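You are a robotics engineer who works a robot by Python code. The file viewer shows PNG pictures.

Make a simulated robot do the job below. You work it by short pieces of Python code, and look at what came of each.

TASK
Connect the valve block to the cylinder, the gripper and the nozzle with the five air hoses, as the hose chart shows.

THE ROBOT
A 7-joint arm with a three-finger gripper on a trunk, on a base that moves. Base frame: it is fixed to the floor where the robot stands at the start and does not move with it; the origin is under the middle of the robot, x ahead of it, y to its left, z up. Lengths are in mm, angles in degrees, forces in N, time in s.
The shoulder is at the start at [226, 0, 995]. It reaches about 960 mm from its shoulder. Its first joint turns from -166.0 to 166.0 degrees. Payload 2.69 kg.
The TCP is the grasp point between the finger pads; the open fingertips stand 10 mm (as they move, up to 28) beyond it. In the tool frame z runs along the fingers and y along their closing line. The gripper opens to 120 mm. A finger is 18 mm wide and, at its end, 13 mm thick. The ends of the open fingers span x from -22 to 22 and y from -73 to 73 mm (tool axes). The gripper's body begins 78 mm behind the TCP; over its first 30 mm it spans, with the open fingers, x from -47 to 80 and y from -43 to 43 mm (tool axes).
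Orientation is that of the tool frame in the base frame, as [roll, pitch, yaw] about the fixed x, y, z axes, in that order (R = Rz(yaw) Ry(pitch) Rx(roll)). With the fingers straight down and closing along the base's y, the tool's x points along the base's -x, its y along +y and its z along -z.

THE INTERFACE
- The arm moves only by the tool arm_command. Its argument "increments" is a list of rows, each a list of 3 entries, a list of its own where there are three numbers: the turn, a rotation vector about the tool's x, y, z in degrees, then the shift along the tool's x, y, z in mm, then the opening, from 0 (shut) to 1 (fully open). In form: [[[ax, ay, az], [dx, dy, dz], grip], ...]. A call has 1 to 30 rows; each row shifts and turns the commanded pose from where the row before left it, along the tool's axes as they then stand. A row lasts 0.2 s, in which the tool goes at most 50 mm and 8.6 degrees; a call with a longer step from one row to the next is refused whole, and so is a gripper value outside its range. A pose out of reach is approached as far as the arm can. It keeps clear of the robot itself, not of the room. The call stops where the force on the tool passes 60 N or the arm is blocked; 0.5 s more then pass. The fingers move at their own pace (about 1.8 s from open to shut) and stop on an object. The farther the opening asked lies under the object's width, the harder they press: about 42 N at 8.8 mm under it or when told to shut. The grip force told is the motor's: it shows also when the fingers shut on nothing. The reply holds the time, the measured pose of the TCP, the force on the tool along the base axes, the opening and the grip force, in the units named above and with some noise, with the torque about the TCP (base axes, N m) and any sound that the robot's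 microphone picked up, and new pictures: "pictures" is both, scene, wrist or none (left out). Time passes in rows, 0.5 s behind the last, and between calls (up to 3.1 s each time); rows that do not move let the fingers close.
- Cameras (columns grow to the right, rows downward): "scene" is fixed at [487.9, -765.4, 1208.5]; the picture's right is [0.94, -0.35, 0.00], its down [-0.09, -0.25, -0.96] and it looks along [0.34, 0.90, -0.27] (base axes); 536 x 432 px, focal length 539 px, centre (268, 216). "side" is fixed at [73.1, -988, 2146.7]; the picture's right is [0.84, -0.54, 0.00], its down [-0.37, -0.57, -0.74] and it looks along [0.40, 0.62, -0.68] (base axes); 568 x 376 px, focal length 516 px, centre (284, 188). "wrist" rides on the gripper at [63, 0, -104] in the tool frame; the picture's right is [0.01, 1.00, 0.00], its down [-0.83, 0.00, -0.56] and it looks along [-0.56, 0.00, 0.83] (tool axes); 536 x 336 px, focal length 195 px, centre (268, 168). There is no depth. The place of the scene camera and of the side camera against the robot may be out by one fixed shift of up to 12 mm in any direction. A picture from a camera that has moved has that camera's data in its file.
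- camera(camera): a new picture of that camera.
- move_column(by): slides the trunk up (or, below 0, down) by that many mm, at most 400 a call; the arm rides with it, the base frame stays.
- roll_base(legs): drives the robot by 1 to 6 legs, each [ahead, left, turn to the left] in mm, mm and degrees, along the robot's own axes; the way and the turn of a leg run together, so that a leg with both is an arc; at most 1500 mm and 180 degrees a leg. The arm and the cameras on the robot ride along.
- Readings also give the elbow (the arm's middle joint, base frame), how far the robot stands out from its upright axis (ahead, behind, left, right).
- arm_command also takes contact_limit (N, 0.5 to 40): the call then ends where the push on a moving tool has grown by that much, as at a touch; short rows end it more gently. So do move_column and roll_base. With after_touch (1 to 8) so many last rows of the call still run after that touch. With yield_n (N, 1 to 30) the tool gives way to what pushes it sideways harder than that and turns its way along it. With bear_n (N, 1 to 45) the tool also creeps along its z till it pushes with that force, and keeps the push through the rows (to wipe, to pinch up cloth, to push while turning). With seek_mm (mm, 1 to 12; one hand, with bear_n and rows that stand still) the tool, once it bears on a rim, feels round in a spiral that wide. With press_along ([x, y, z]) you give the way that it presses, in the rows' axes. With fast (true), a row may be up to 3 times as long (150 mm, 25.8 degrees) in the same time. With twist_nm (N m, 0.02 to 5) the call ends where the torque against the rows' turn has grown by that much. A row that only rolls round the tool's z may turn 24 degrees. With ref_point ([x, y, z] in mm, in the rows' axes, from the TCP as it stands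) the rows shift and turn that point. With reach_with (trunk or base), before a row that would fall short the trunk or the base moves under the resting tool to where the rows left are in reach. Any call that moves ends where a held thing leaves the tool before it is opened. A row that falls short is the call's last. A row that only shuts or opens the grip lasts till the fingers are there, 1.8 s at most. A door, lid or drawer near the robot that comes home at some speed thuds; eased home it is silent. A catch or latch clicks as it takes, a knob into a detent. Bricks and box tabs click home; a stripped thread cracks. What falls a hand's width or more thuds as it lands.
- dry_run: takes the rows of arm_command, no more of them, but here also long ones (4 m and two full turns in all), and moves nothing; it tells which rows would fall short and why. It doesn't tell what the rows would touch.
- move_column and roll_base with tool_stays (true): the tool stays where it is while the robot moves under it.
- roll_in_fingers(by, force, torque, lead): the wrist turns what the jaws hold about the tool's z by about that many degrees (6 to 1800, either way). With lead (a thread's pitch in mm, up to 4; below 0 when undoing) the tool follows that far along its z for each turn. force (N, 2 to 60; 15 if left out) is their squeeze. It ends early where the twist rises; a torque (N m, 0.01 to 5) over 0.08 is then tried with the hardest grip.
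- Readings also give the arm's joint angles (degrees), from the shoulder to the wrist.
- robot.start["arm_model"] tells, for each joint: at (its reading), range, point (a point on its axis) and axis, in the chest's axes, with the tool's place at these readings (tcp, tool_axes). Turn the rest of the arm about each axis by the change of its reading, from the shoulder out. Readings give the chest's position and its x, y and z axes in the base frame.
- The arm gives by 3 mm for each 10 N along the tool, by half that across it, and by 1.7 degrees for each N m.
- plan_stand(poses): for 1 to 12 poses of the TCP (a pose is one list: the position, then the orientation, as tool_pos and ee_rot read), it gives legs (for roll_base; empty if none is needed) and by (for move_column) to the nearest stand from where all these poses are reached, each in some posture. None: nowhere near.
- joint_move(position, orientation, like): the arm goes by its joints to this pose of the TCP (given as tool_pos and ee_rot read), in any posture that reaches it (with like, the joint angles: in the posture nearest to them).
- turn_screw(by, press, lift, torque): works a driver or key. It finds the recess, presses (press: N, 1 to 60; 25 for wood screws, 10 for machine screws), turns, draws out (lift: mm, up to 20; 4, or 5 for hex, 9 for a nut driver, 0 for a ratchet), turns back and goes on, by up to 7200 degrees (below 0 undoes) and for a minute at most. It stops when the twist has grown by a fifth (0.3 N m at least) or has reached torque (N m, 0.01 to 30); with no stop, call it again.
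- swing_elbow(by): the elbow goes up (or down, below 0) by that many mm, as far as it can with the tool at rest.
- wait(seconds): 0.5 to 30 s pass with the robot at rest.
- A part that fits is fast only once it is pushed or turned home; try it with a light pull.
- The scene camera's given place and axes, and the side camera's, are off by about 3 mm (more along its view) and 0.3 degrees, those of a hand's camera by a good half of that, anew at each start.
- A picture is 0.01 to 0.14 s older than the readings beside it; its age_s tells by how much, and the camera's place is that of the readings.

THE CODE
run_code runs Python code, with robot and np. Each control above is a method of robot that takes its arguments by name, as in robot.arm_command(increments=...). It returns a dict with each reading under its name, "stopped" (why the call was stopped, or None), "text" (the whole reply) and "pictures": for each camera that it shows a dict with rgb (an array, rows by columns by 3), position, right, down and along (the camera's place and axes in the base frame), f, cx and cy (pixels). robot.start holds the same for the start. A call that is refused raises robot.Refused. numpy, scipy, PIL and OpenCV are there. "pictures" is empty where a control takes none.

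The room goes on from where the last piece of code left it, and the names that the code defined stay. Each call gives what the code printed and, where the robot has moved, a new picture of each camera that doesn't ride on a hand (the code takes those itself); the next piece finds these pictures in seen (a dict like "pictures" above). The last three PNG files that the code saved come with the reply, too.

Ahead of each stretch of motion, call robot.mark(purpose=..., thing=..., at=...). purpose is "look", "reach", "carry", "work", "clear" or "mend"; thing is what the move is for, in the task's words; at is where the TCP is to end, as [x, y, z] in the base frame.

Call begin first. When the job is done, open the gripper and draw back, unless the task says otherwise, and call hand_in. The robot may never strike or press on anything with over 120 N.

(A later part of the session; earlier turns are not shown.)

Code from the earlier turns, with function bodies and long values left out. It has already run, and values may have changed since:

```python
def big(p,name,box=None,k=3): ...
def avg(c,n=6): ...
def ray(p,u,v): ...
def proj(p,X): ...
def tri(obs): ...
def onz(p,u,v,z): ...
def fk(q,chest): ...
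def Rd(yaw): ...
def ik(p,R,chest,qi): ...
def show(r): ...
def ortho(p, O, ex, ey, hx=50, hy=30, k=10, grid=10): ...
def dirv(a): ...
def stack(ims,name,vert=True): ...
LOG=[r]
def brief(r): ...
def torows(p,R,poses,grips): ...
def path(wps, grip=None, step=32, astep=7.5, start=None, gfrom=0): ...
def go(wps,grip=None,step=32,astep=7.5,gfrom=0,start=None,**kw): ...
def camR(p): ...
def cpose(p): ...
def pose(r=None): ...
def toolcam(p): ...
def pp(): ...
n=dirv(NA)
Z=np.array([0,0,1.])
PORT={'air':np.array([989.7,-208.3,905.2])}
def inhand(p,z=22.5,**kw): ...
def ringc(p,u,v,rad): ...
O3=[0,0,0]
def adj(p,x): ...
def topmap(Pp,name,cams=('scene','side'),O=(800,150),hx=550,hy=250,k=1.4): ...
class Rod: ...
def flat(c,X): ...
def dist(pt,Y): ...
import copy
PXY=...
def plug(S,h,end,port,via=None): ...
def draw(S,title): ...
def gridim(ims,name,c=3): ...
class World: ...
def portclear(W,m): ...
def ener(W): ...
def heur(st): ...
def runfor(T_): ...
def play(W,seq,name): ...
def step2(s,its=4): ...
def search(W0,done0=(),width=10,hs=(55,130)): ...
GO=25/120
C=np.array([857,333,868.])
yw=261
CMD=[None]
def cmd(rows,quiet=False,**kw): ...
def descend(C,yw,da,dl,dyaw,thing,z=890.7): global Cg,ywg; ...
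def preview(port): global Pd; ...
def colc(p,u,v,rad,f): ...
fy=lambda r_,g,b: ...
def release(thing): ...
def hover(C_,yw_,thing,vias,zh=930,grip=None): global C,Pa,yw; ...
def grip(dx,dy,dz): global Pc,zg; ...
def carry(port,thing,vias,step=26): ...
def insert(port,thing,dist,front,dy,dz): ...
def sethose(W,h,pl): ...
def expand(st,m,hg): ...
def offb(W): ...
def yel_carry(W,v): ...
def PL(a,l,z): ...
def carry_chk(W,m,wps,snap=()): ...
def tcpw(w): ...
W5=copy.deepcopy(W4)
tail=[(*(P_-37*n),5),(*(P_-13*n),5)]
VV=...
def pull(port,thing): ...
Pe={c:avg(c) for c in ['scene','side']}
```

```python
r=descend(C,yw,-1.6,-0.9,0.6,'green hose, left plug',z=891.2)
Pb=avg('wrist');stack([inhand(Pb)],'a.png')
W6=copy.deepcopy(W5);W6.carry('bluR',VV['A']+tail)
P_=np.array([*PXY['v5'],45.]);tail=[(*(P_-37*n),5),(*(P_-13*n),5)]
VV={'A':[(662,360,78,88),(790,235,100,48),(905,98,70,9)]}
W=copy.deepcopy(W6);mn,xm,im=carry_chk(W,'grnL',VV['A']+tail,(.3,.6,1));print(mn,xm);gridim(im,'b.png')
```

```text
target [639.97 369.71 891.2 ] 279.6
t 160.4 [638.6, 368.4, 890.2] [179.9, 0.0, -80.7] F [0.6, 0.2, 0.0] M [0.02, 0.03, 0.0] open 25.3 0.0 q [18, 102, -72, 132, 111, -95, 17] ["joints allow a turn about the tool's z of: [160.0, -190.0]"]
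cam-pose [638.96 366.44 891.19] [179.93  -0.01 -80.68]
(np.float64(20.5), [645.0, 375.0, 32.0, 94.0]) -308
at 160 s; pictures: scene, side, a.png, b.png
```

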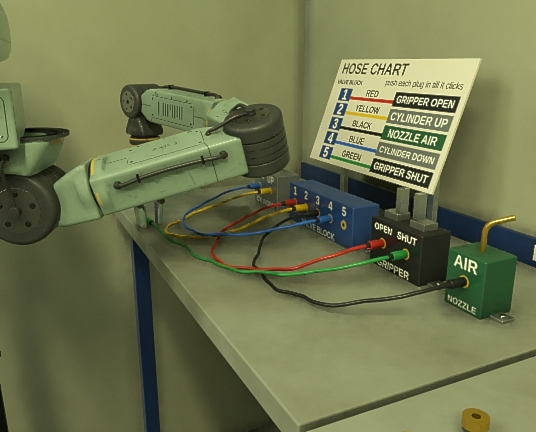

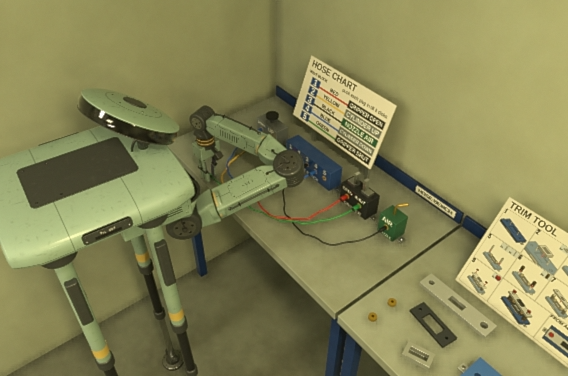

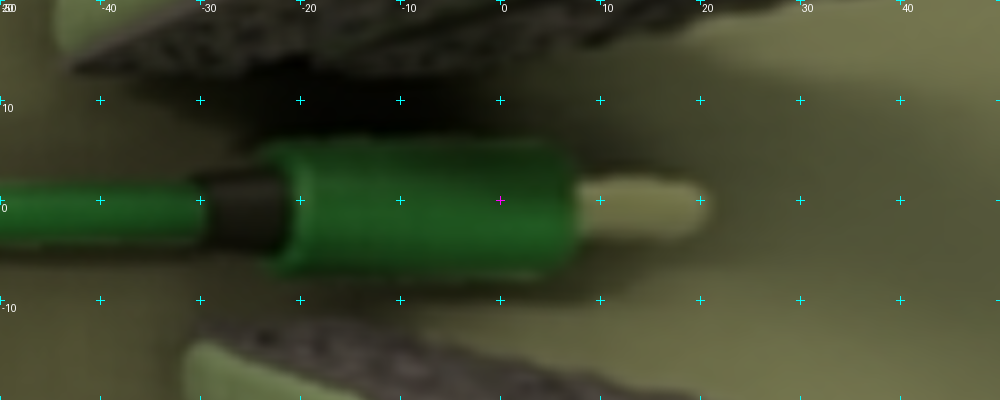

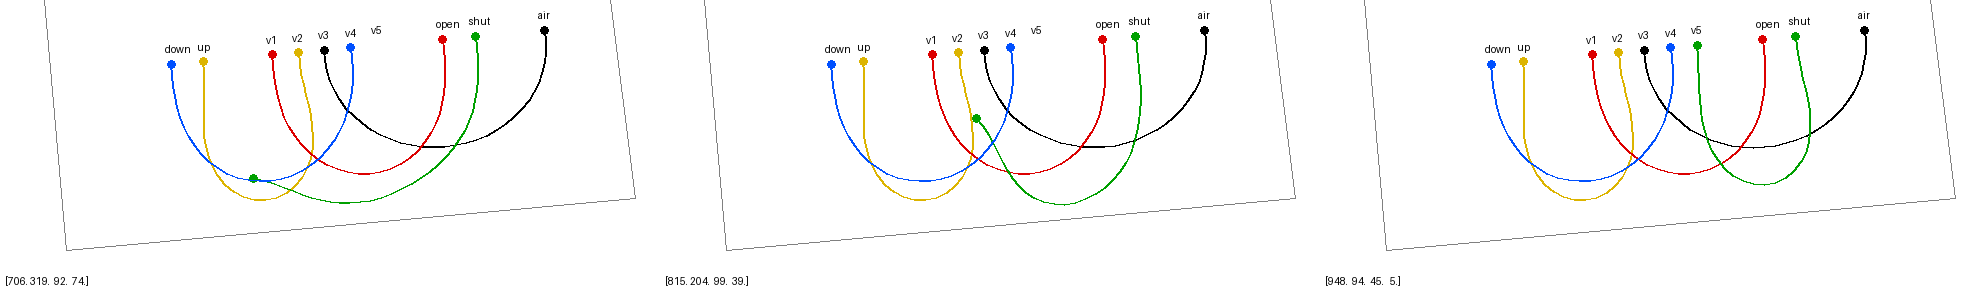

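```python
grip(0,-0.9,0.2)
carry('v5','green hose plug to valve block port 5',[tcpw(w) for w in [(664,369,78,90),(820,250,100,52),(908,100,72,9)]],step=28)
```

```text
t 161.5 [639.6, 368.0, 890.6] [-179.7, -0.3, -80.7] F [-0.2, 0.7, -0.1] M [-0.01, -0.02, 0.0] open 14.0 38.1 q [18, 102, -72, 132, 111, -95, 17] ["joints allow a turn about the tool's z of: [160.0, -190.0]"]
cam-pose [639.74 367.86 890.6 ] [-179.7    -0.28  -80.62]
t 166.0 [913.6, 89.6, 928.3] [-180.0, 0.1, -174.8] F [-0.4, 0.6, -0.3] M [0.0, 0.0, -0.01] open 14.0 41.5 q [54, 104, -77, 100, 106, -100, 44] ["joints allow a turn about the tool's z of: [130.0, -210.0]"]
cam-pose [914.22  91.24 927.23] [ 179.88    0.03 -174.84]
at 166 s; pictures: scene, side, a.png, b.png
```

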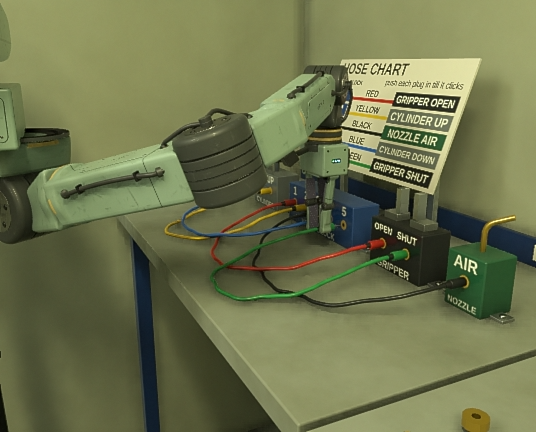

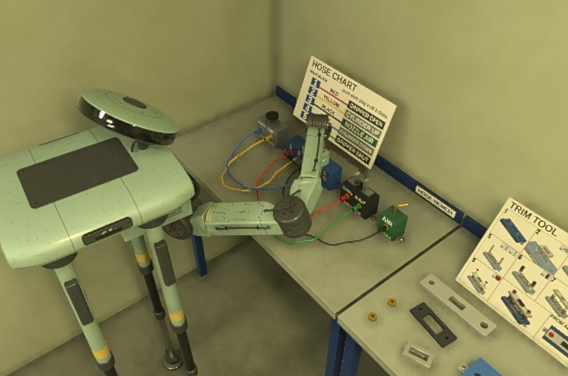

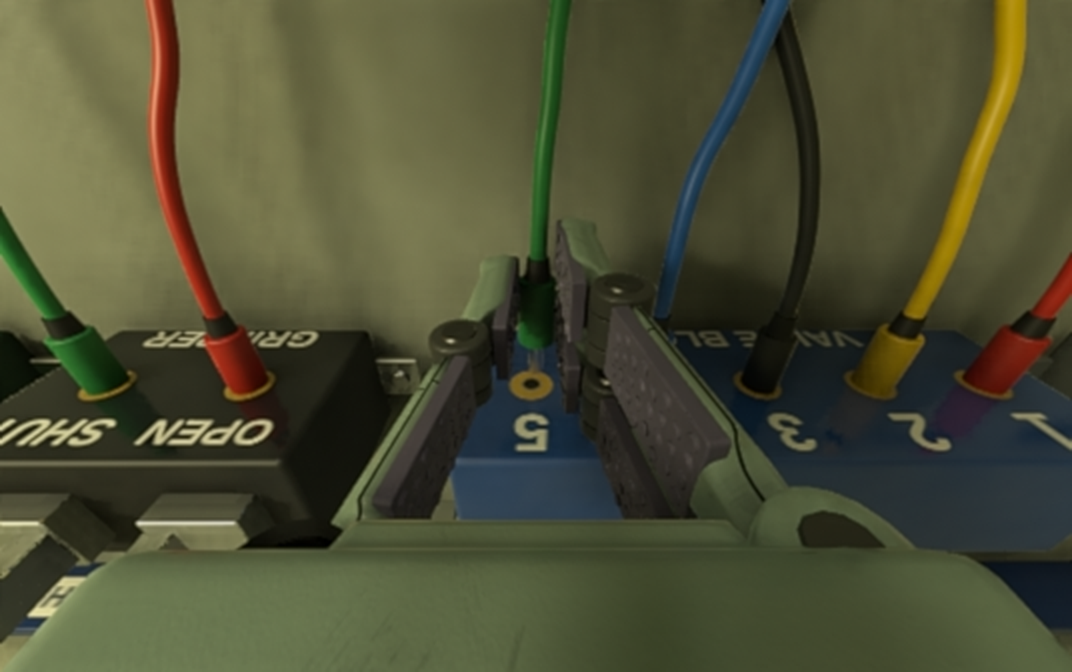

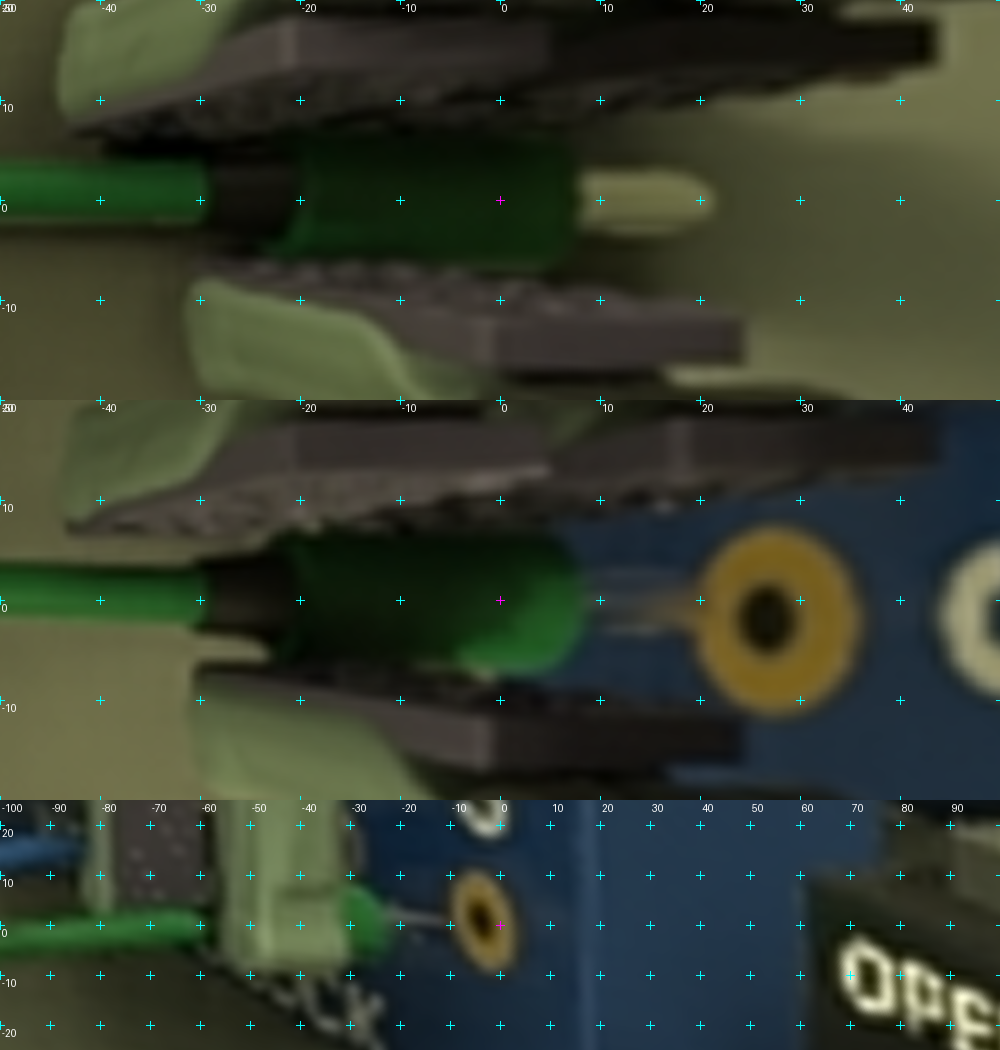

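```python
r=insert('v5','green hose plug in valve block port 5',26.2,8.0,-1.7,-0.8)
```

```text
t 168.2 [936.6, 91.1, 927.9] [179.9, -0.7, -174.7] F [-13.5, -2.5, 1.8] M [0.01, 0.24, 0.02] open 14.0 41.9 q [51, 103, -78, 94, 105, -102, 41] ["joints allow a turn about the tool's z of: [140.0, -210.0]", 'heard: snap']
cam-pose [936.97  90.57 928.87] [ 179.95   -0.49 -174.71]
t 169.3 [936.1, 89.8, 927.7] [179.9, 0.4, -174.9] F [4.7, -1.1, 1.4] M [0.0, -0.15, -0.02] open 14.0 41.7 q [52, 103, -77, 95, 104, -101, 42] ['mean force: [4.58, -1.26, 1.45]', "joints allow a turn about the tool's z of: [140.0, -210.0]"]
at 169 s; pictures: scene, side, a.png
```

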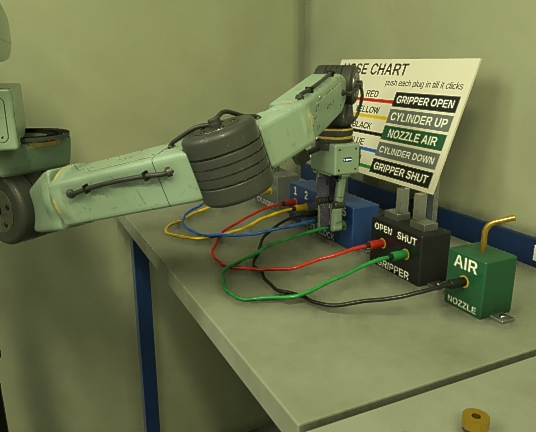

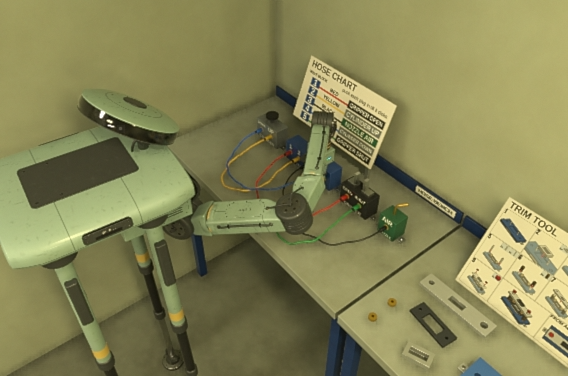

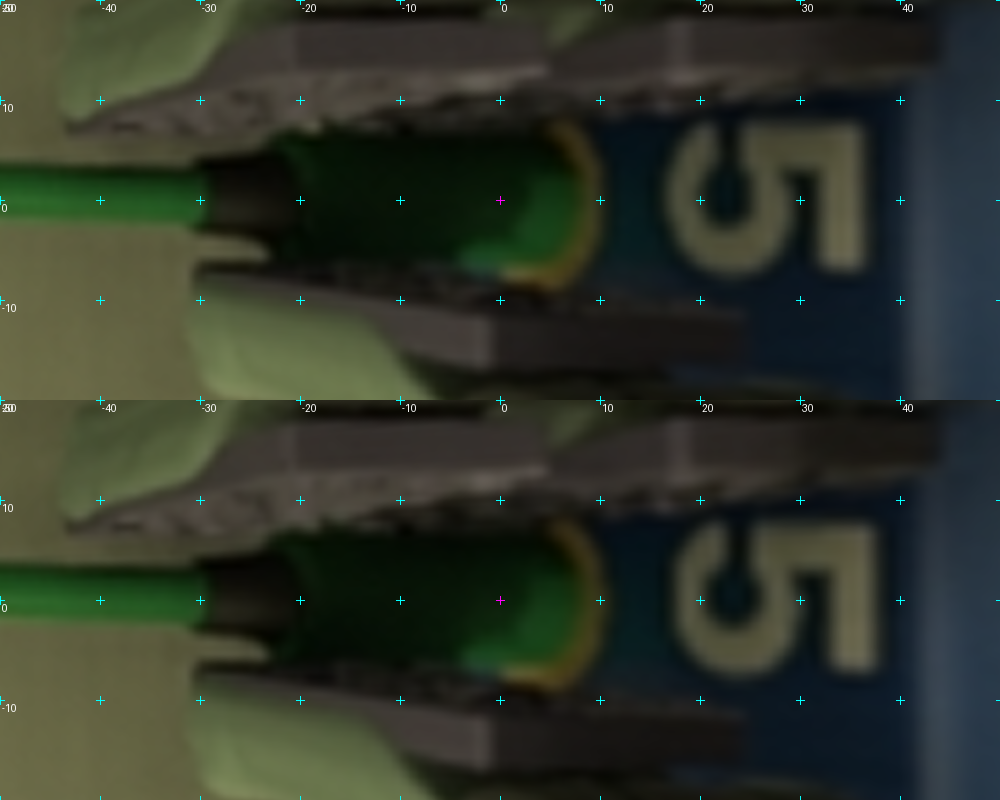

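```python
t,R=pose();end=np.array([770,110,1040.])
robot.mark(purpose='clear',thing='green hose plug in valve block port 5',at=end.tolist())
cmd([[O3,O3,GO]],quiet=True)
r=go([(t-14*n+38*Z,185),(end,185)],grip=1.0,gfrom=3,step=28,start=CMD[0])
Pf={c:avg(c,8) for c in ['scene','side','wrist']}
big(Pf['scene'],'a.png',(150,150,530,330),5);big(Pf['wrist'],'b.png');big(Pf['side'],'c.png',(190,90,430,270),6)
print([ (x['time'],l) for x in LOG for l in x['text'].split('\n') if 'heard' in l or 'stopped' in l])
```

```text
t 172.9 [769.9, 108.8, 1039.7] [180.0, 0.0, -175.0] F [0.3, -0.4, -0.2] M [0.05, -0.02, -0.01] open 120.0 0.1 q [65, 111, -56, 115, 125, -108, 57] ["joints allow a turn about the tool's z of: [40.0, -230.0]"]
[(20.4, 'heard: snap'), (36.7, 'heard: snap'), (51.7, 'heard: snap'), (68.0, 'heard: snap'), (82.8, 'heard: snap'), (93.2, "stopped in row 8: the force on the tool changed by as much as was asked; the commanded pose now lies on the row's line, as far along as the tool got"), (105.5, 'heard: snap'), (120.9, 'heard: snap'), (137.6, 'heard: snap'), (152.6, 'heard: snap'), (168.2, 'heard: snap')]
at 173 s; pictures: scene, side, a.png, b.png, c.png
```

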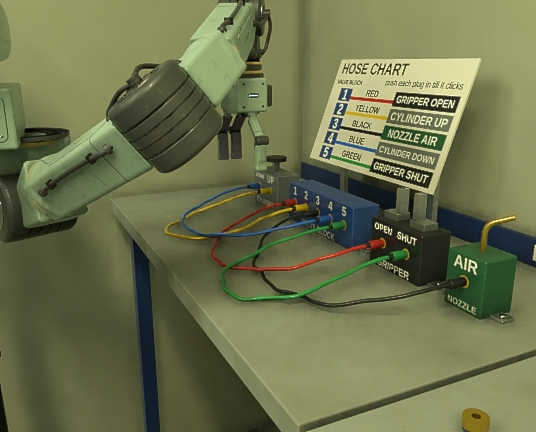

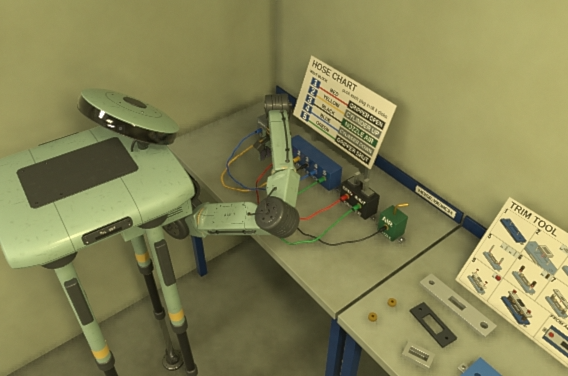

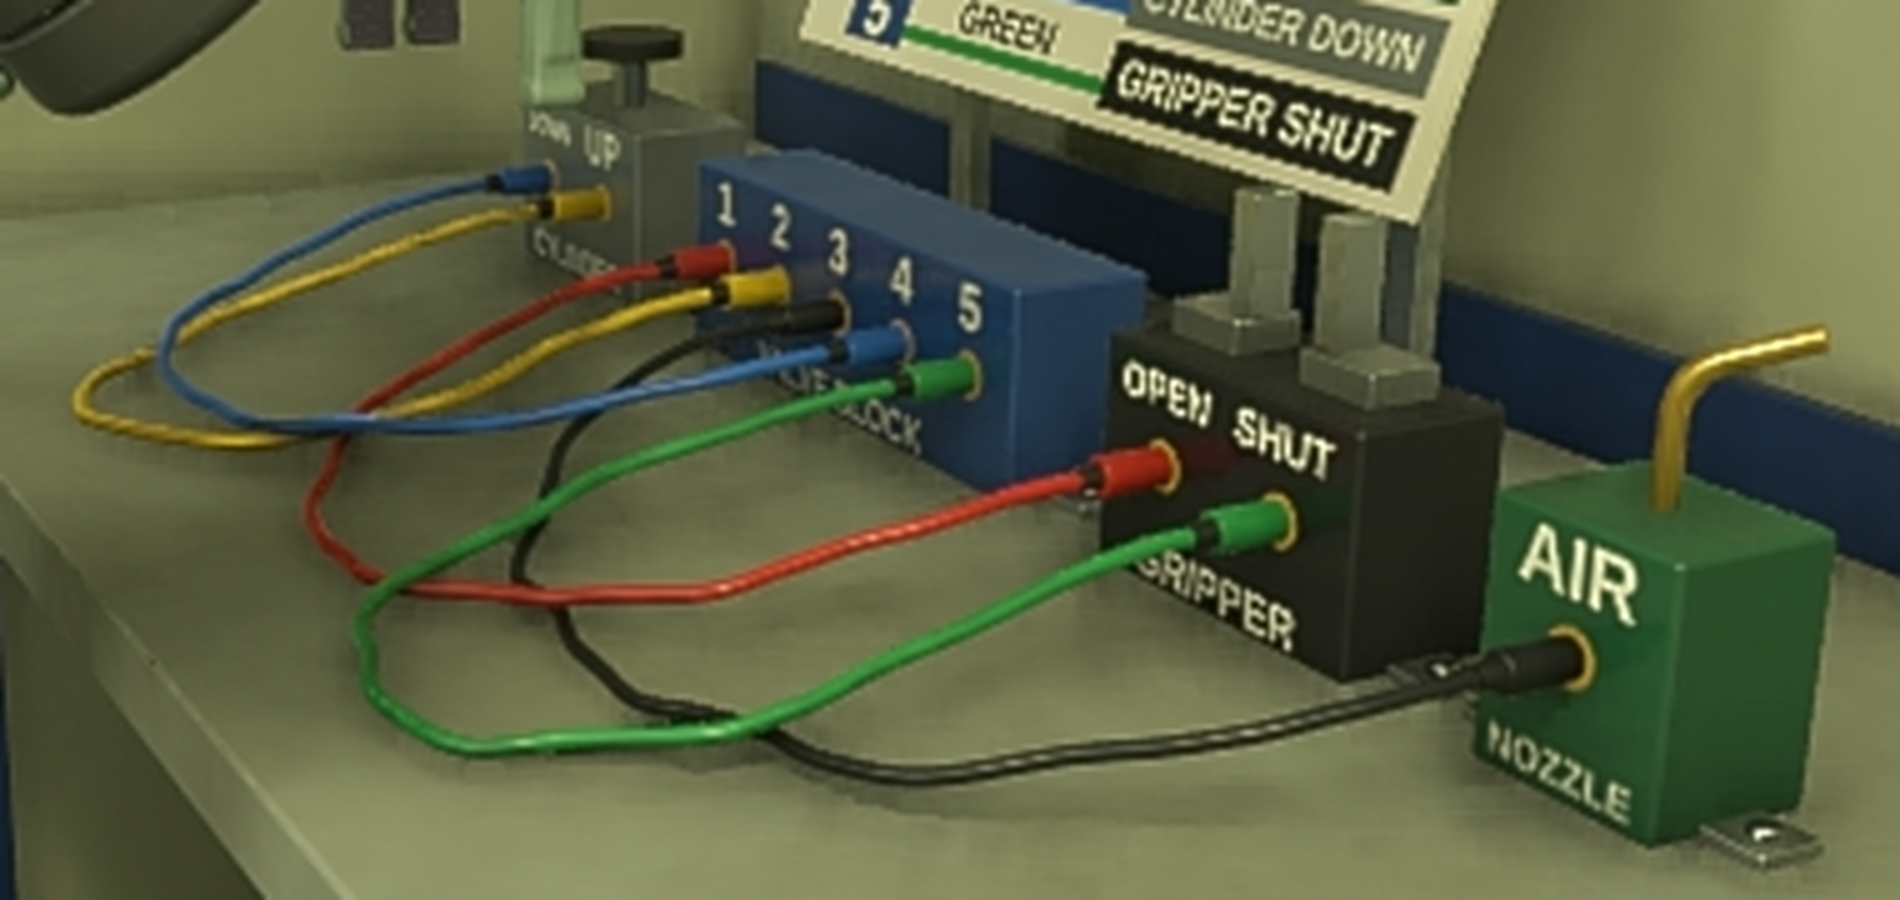

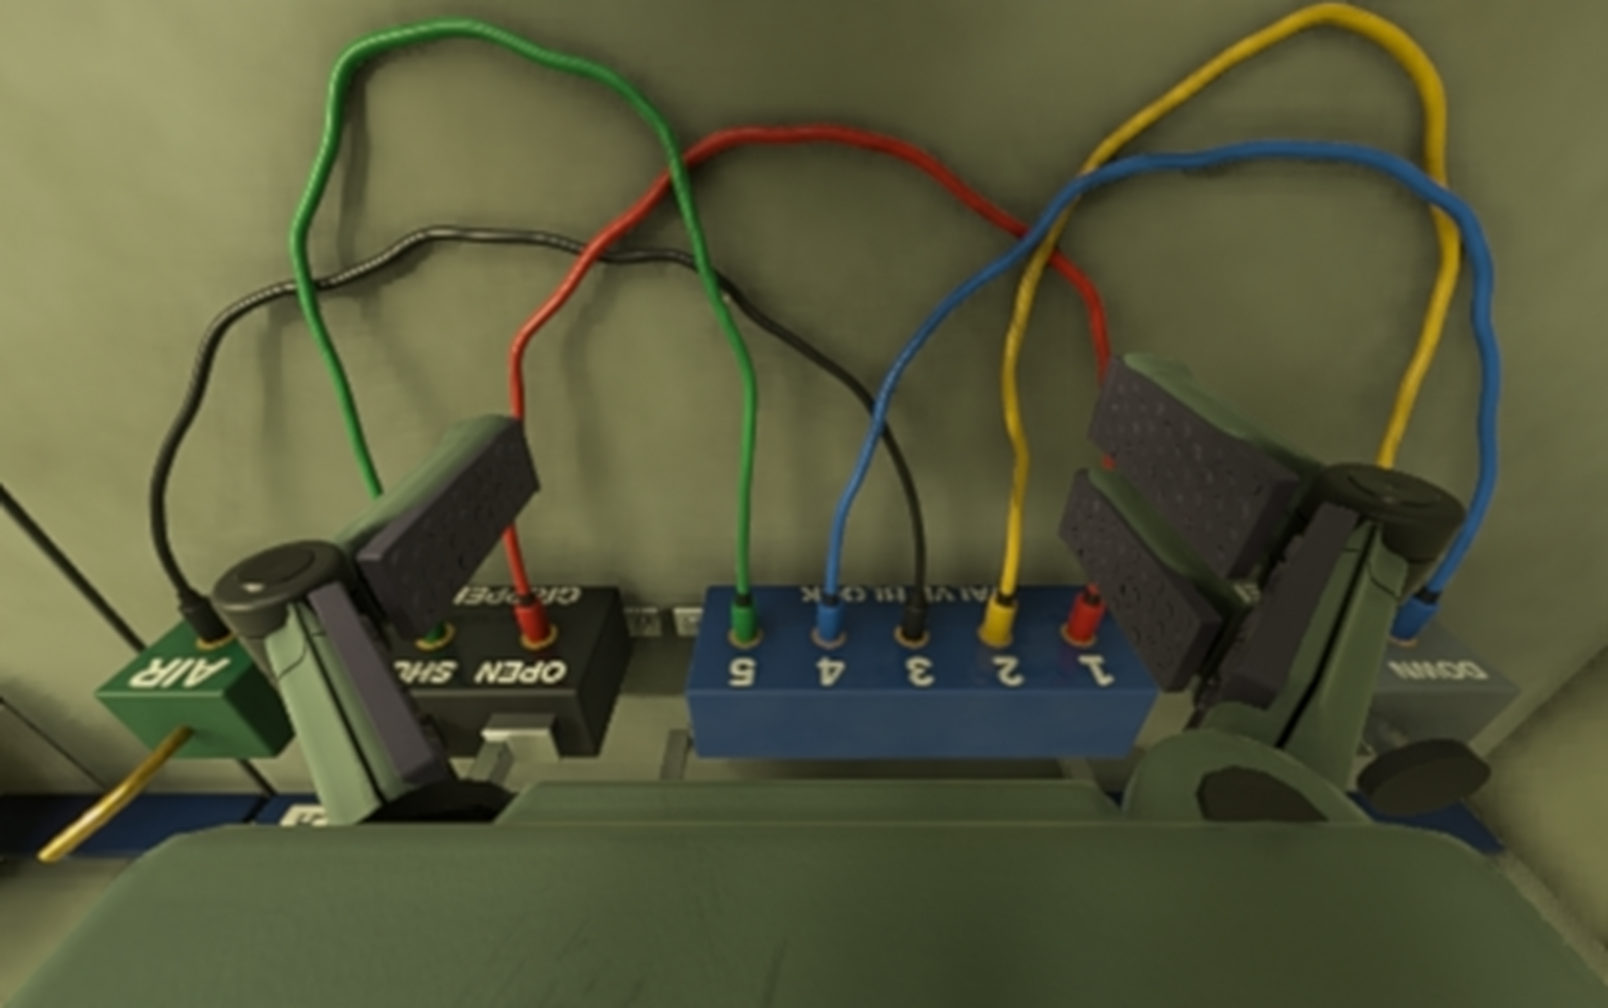

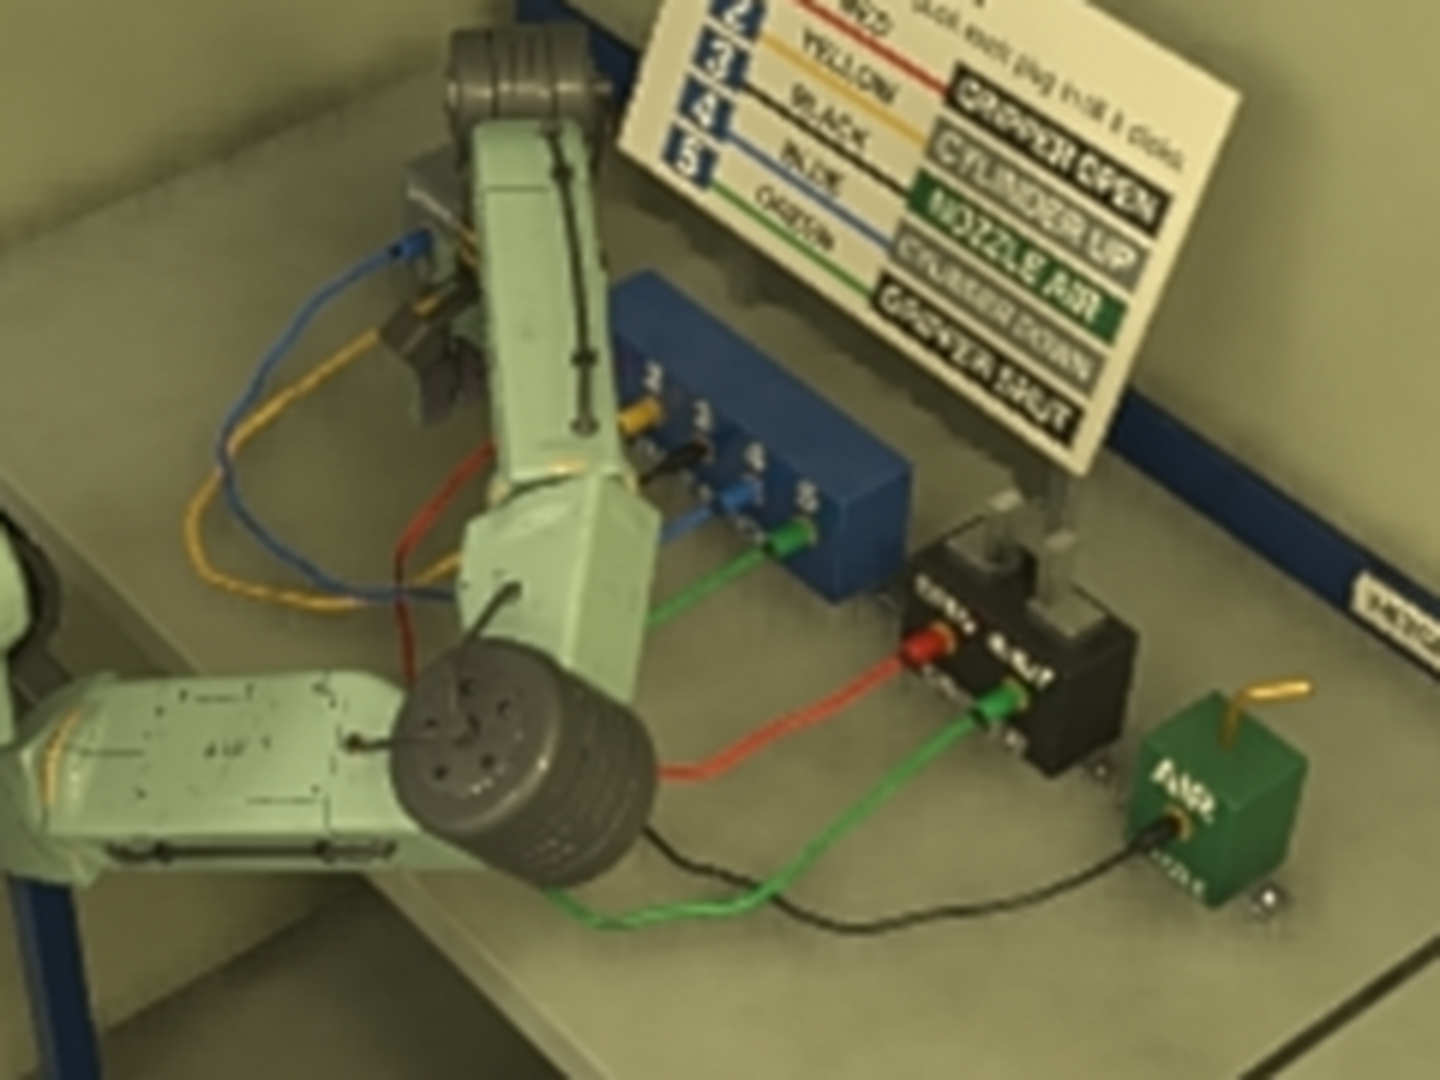

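Request:
hand_in()

```text
Handed in.
```

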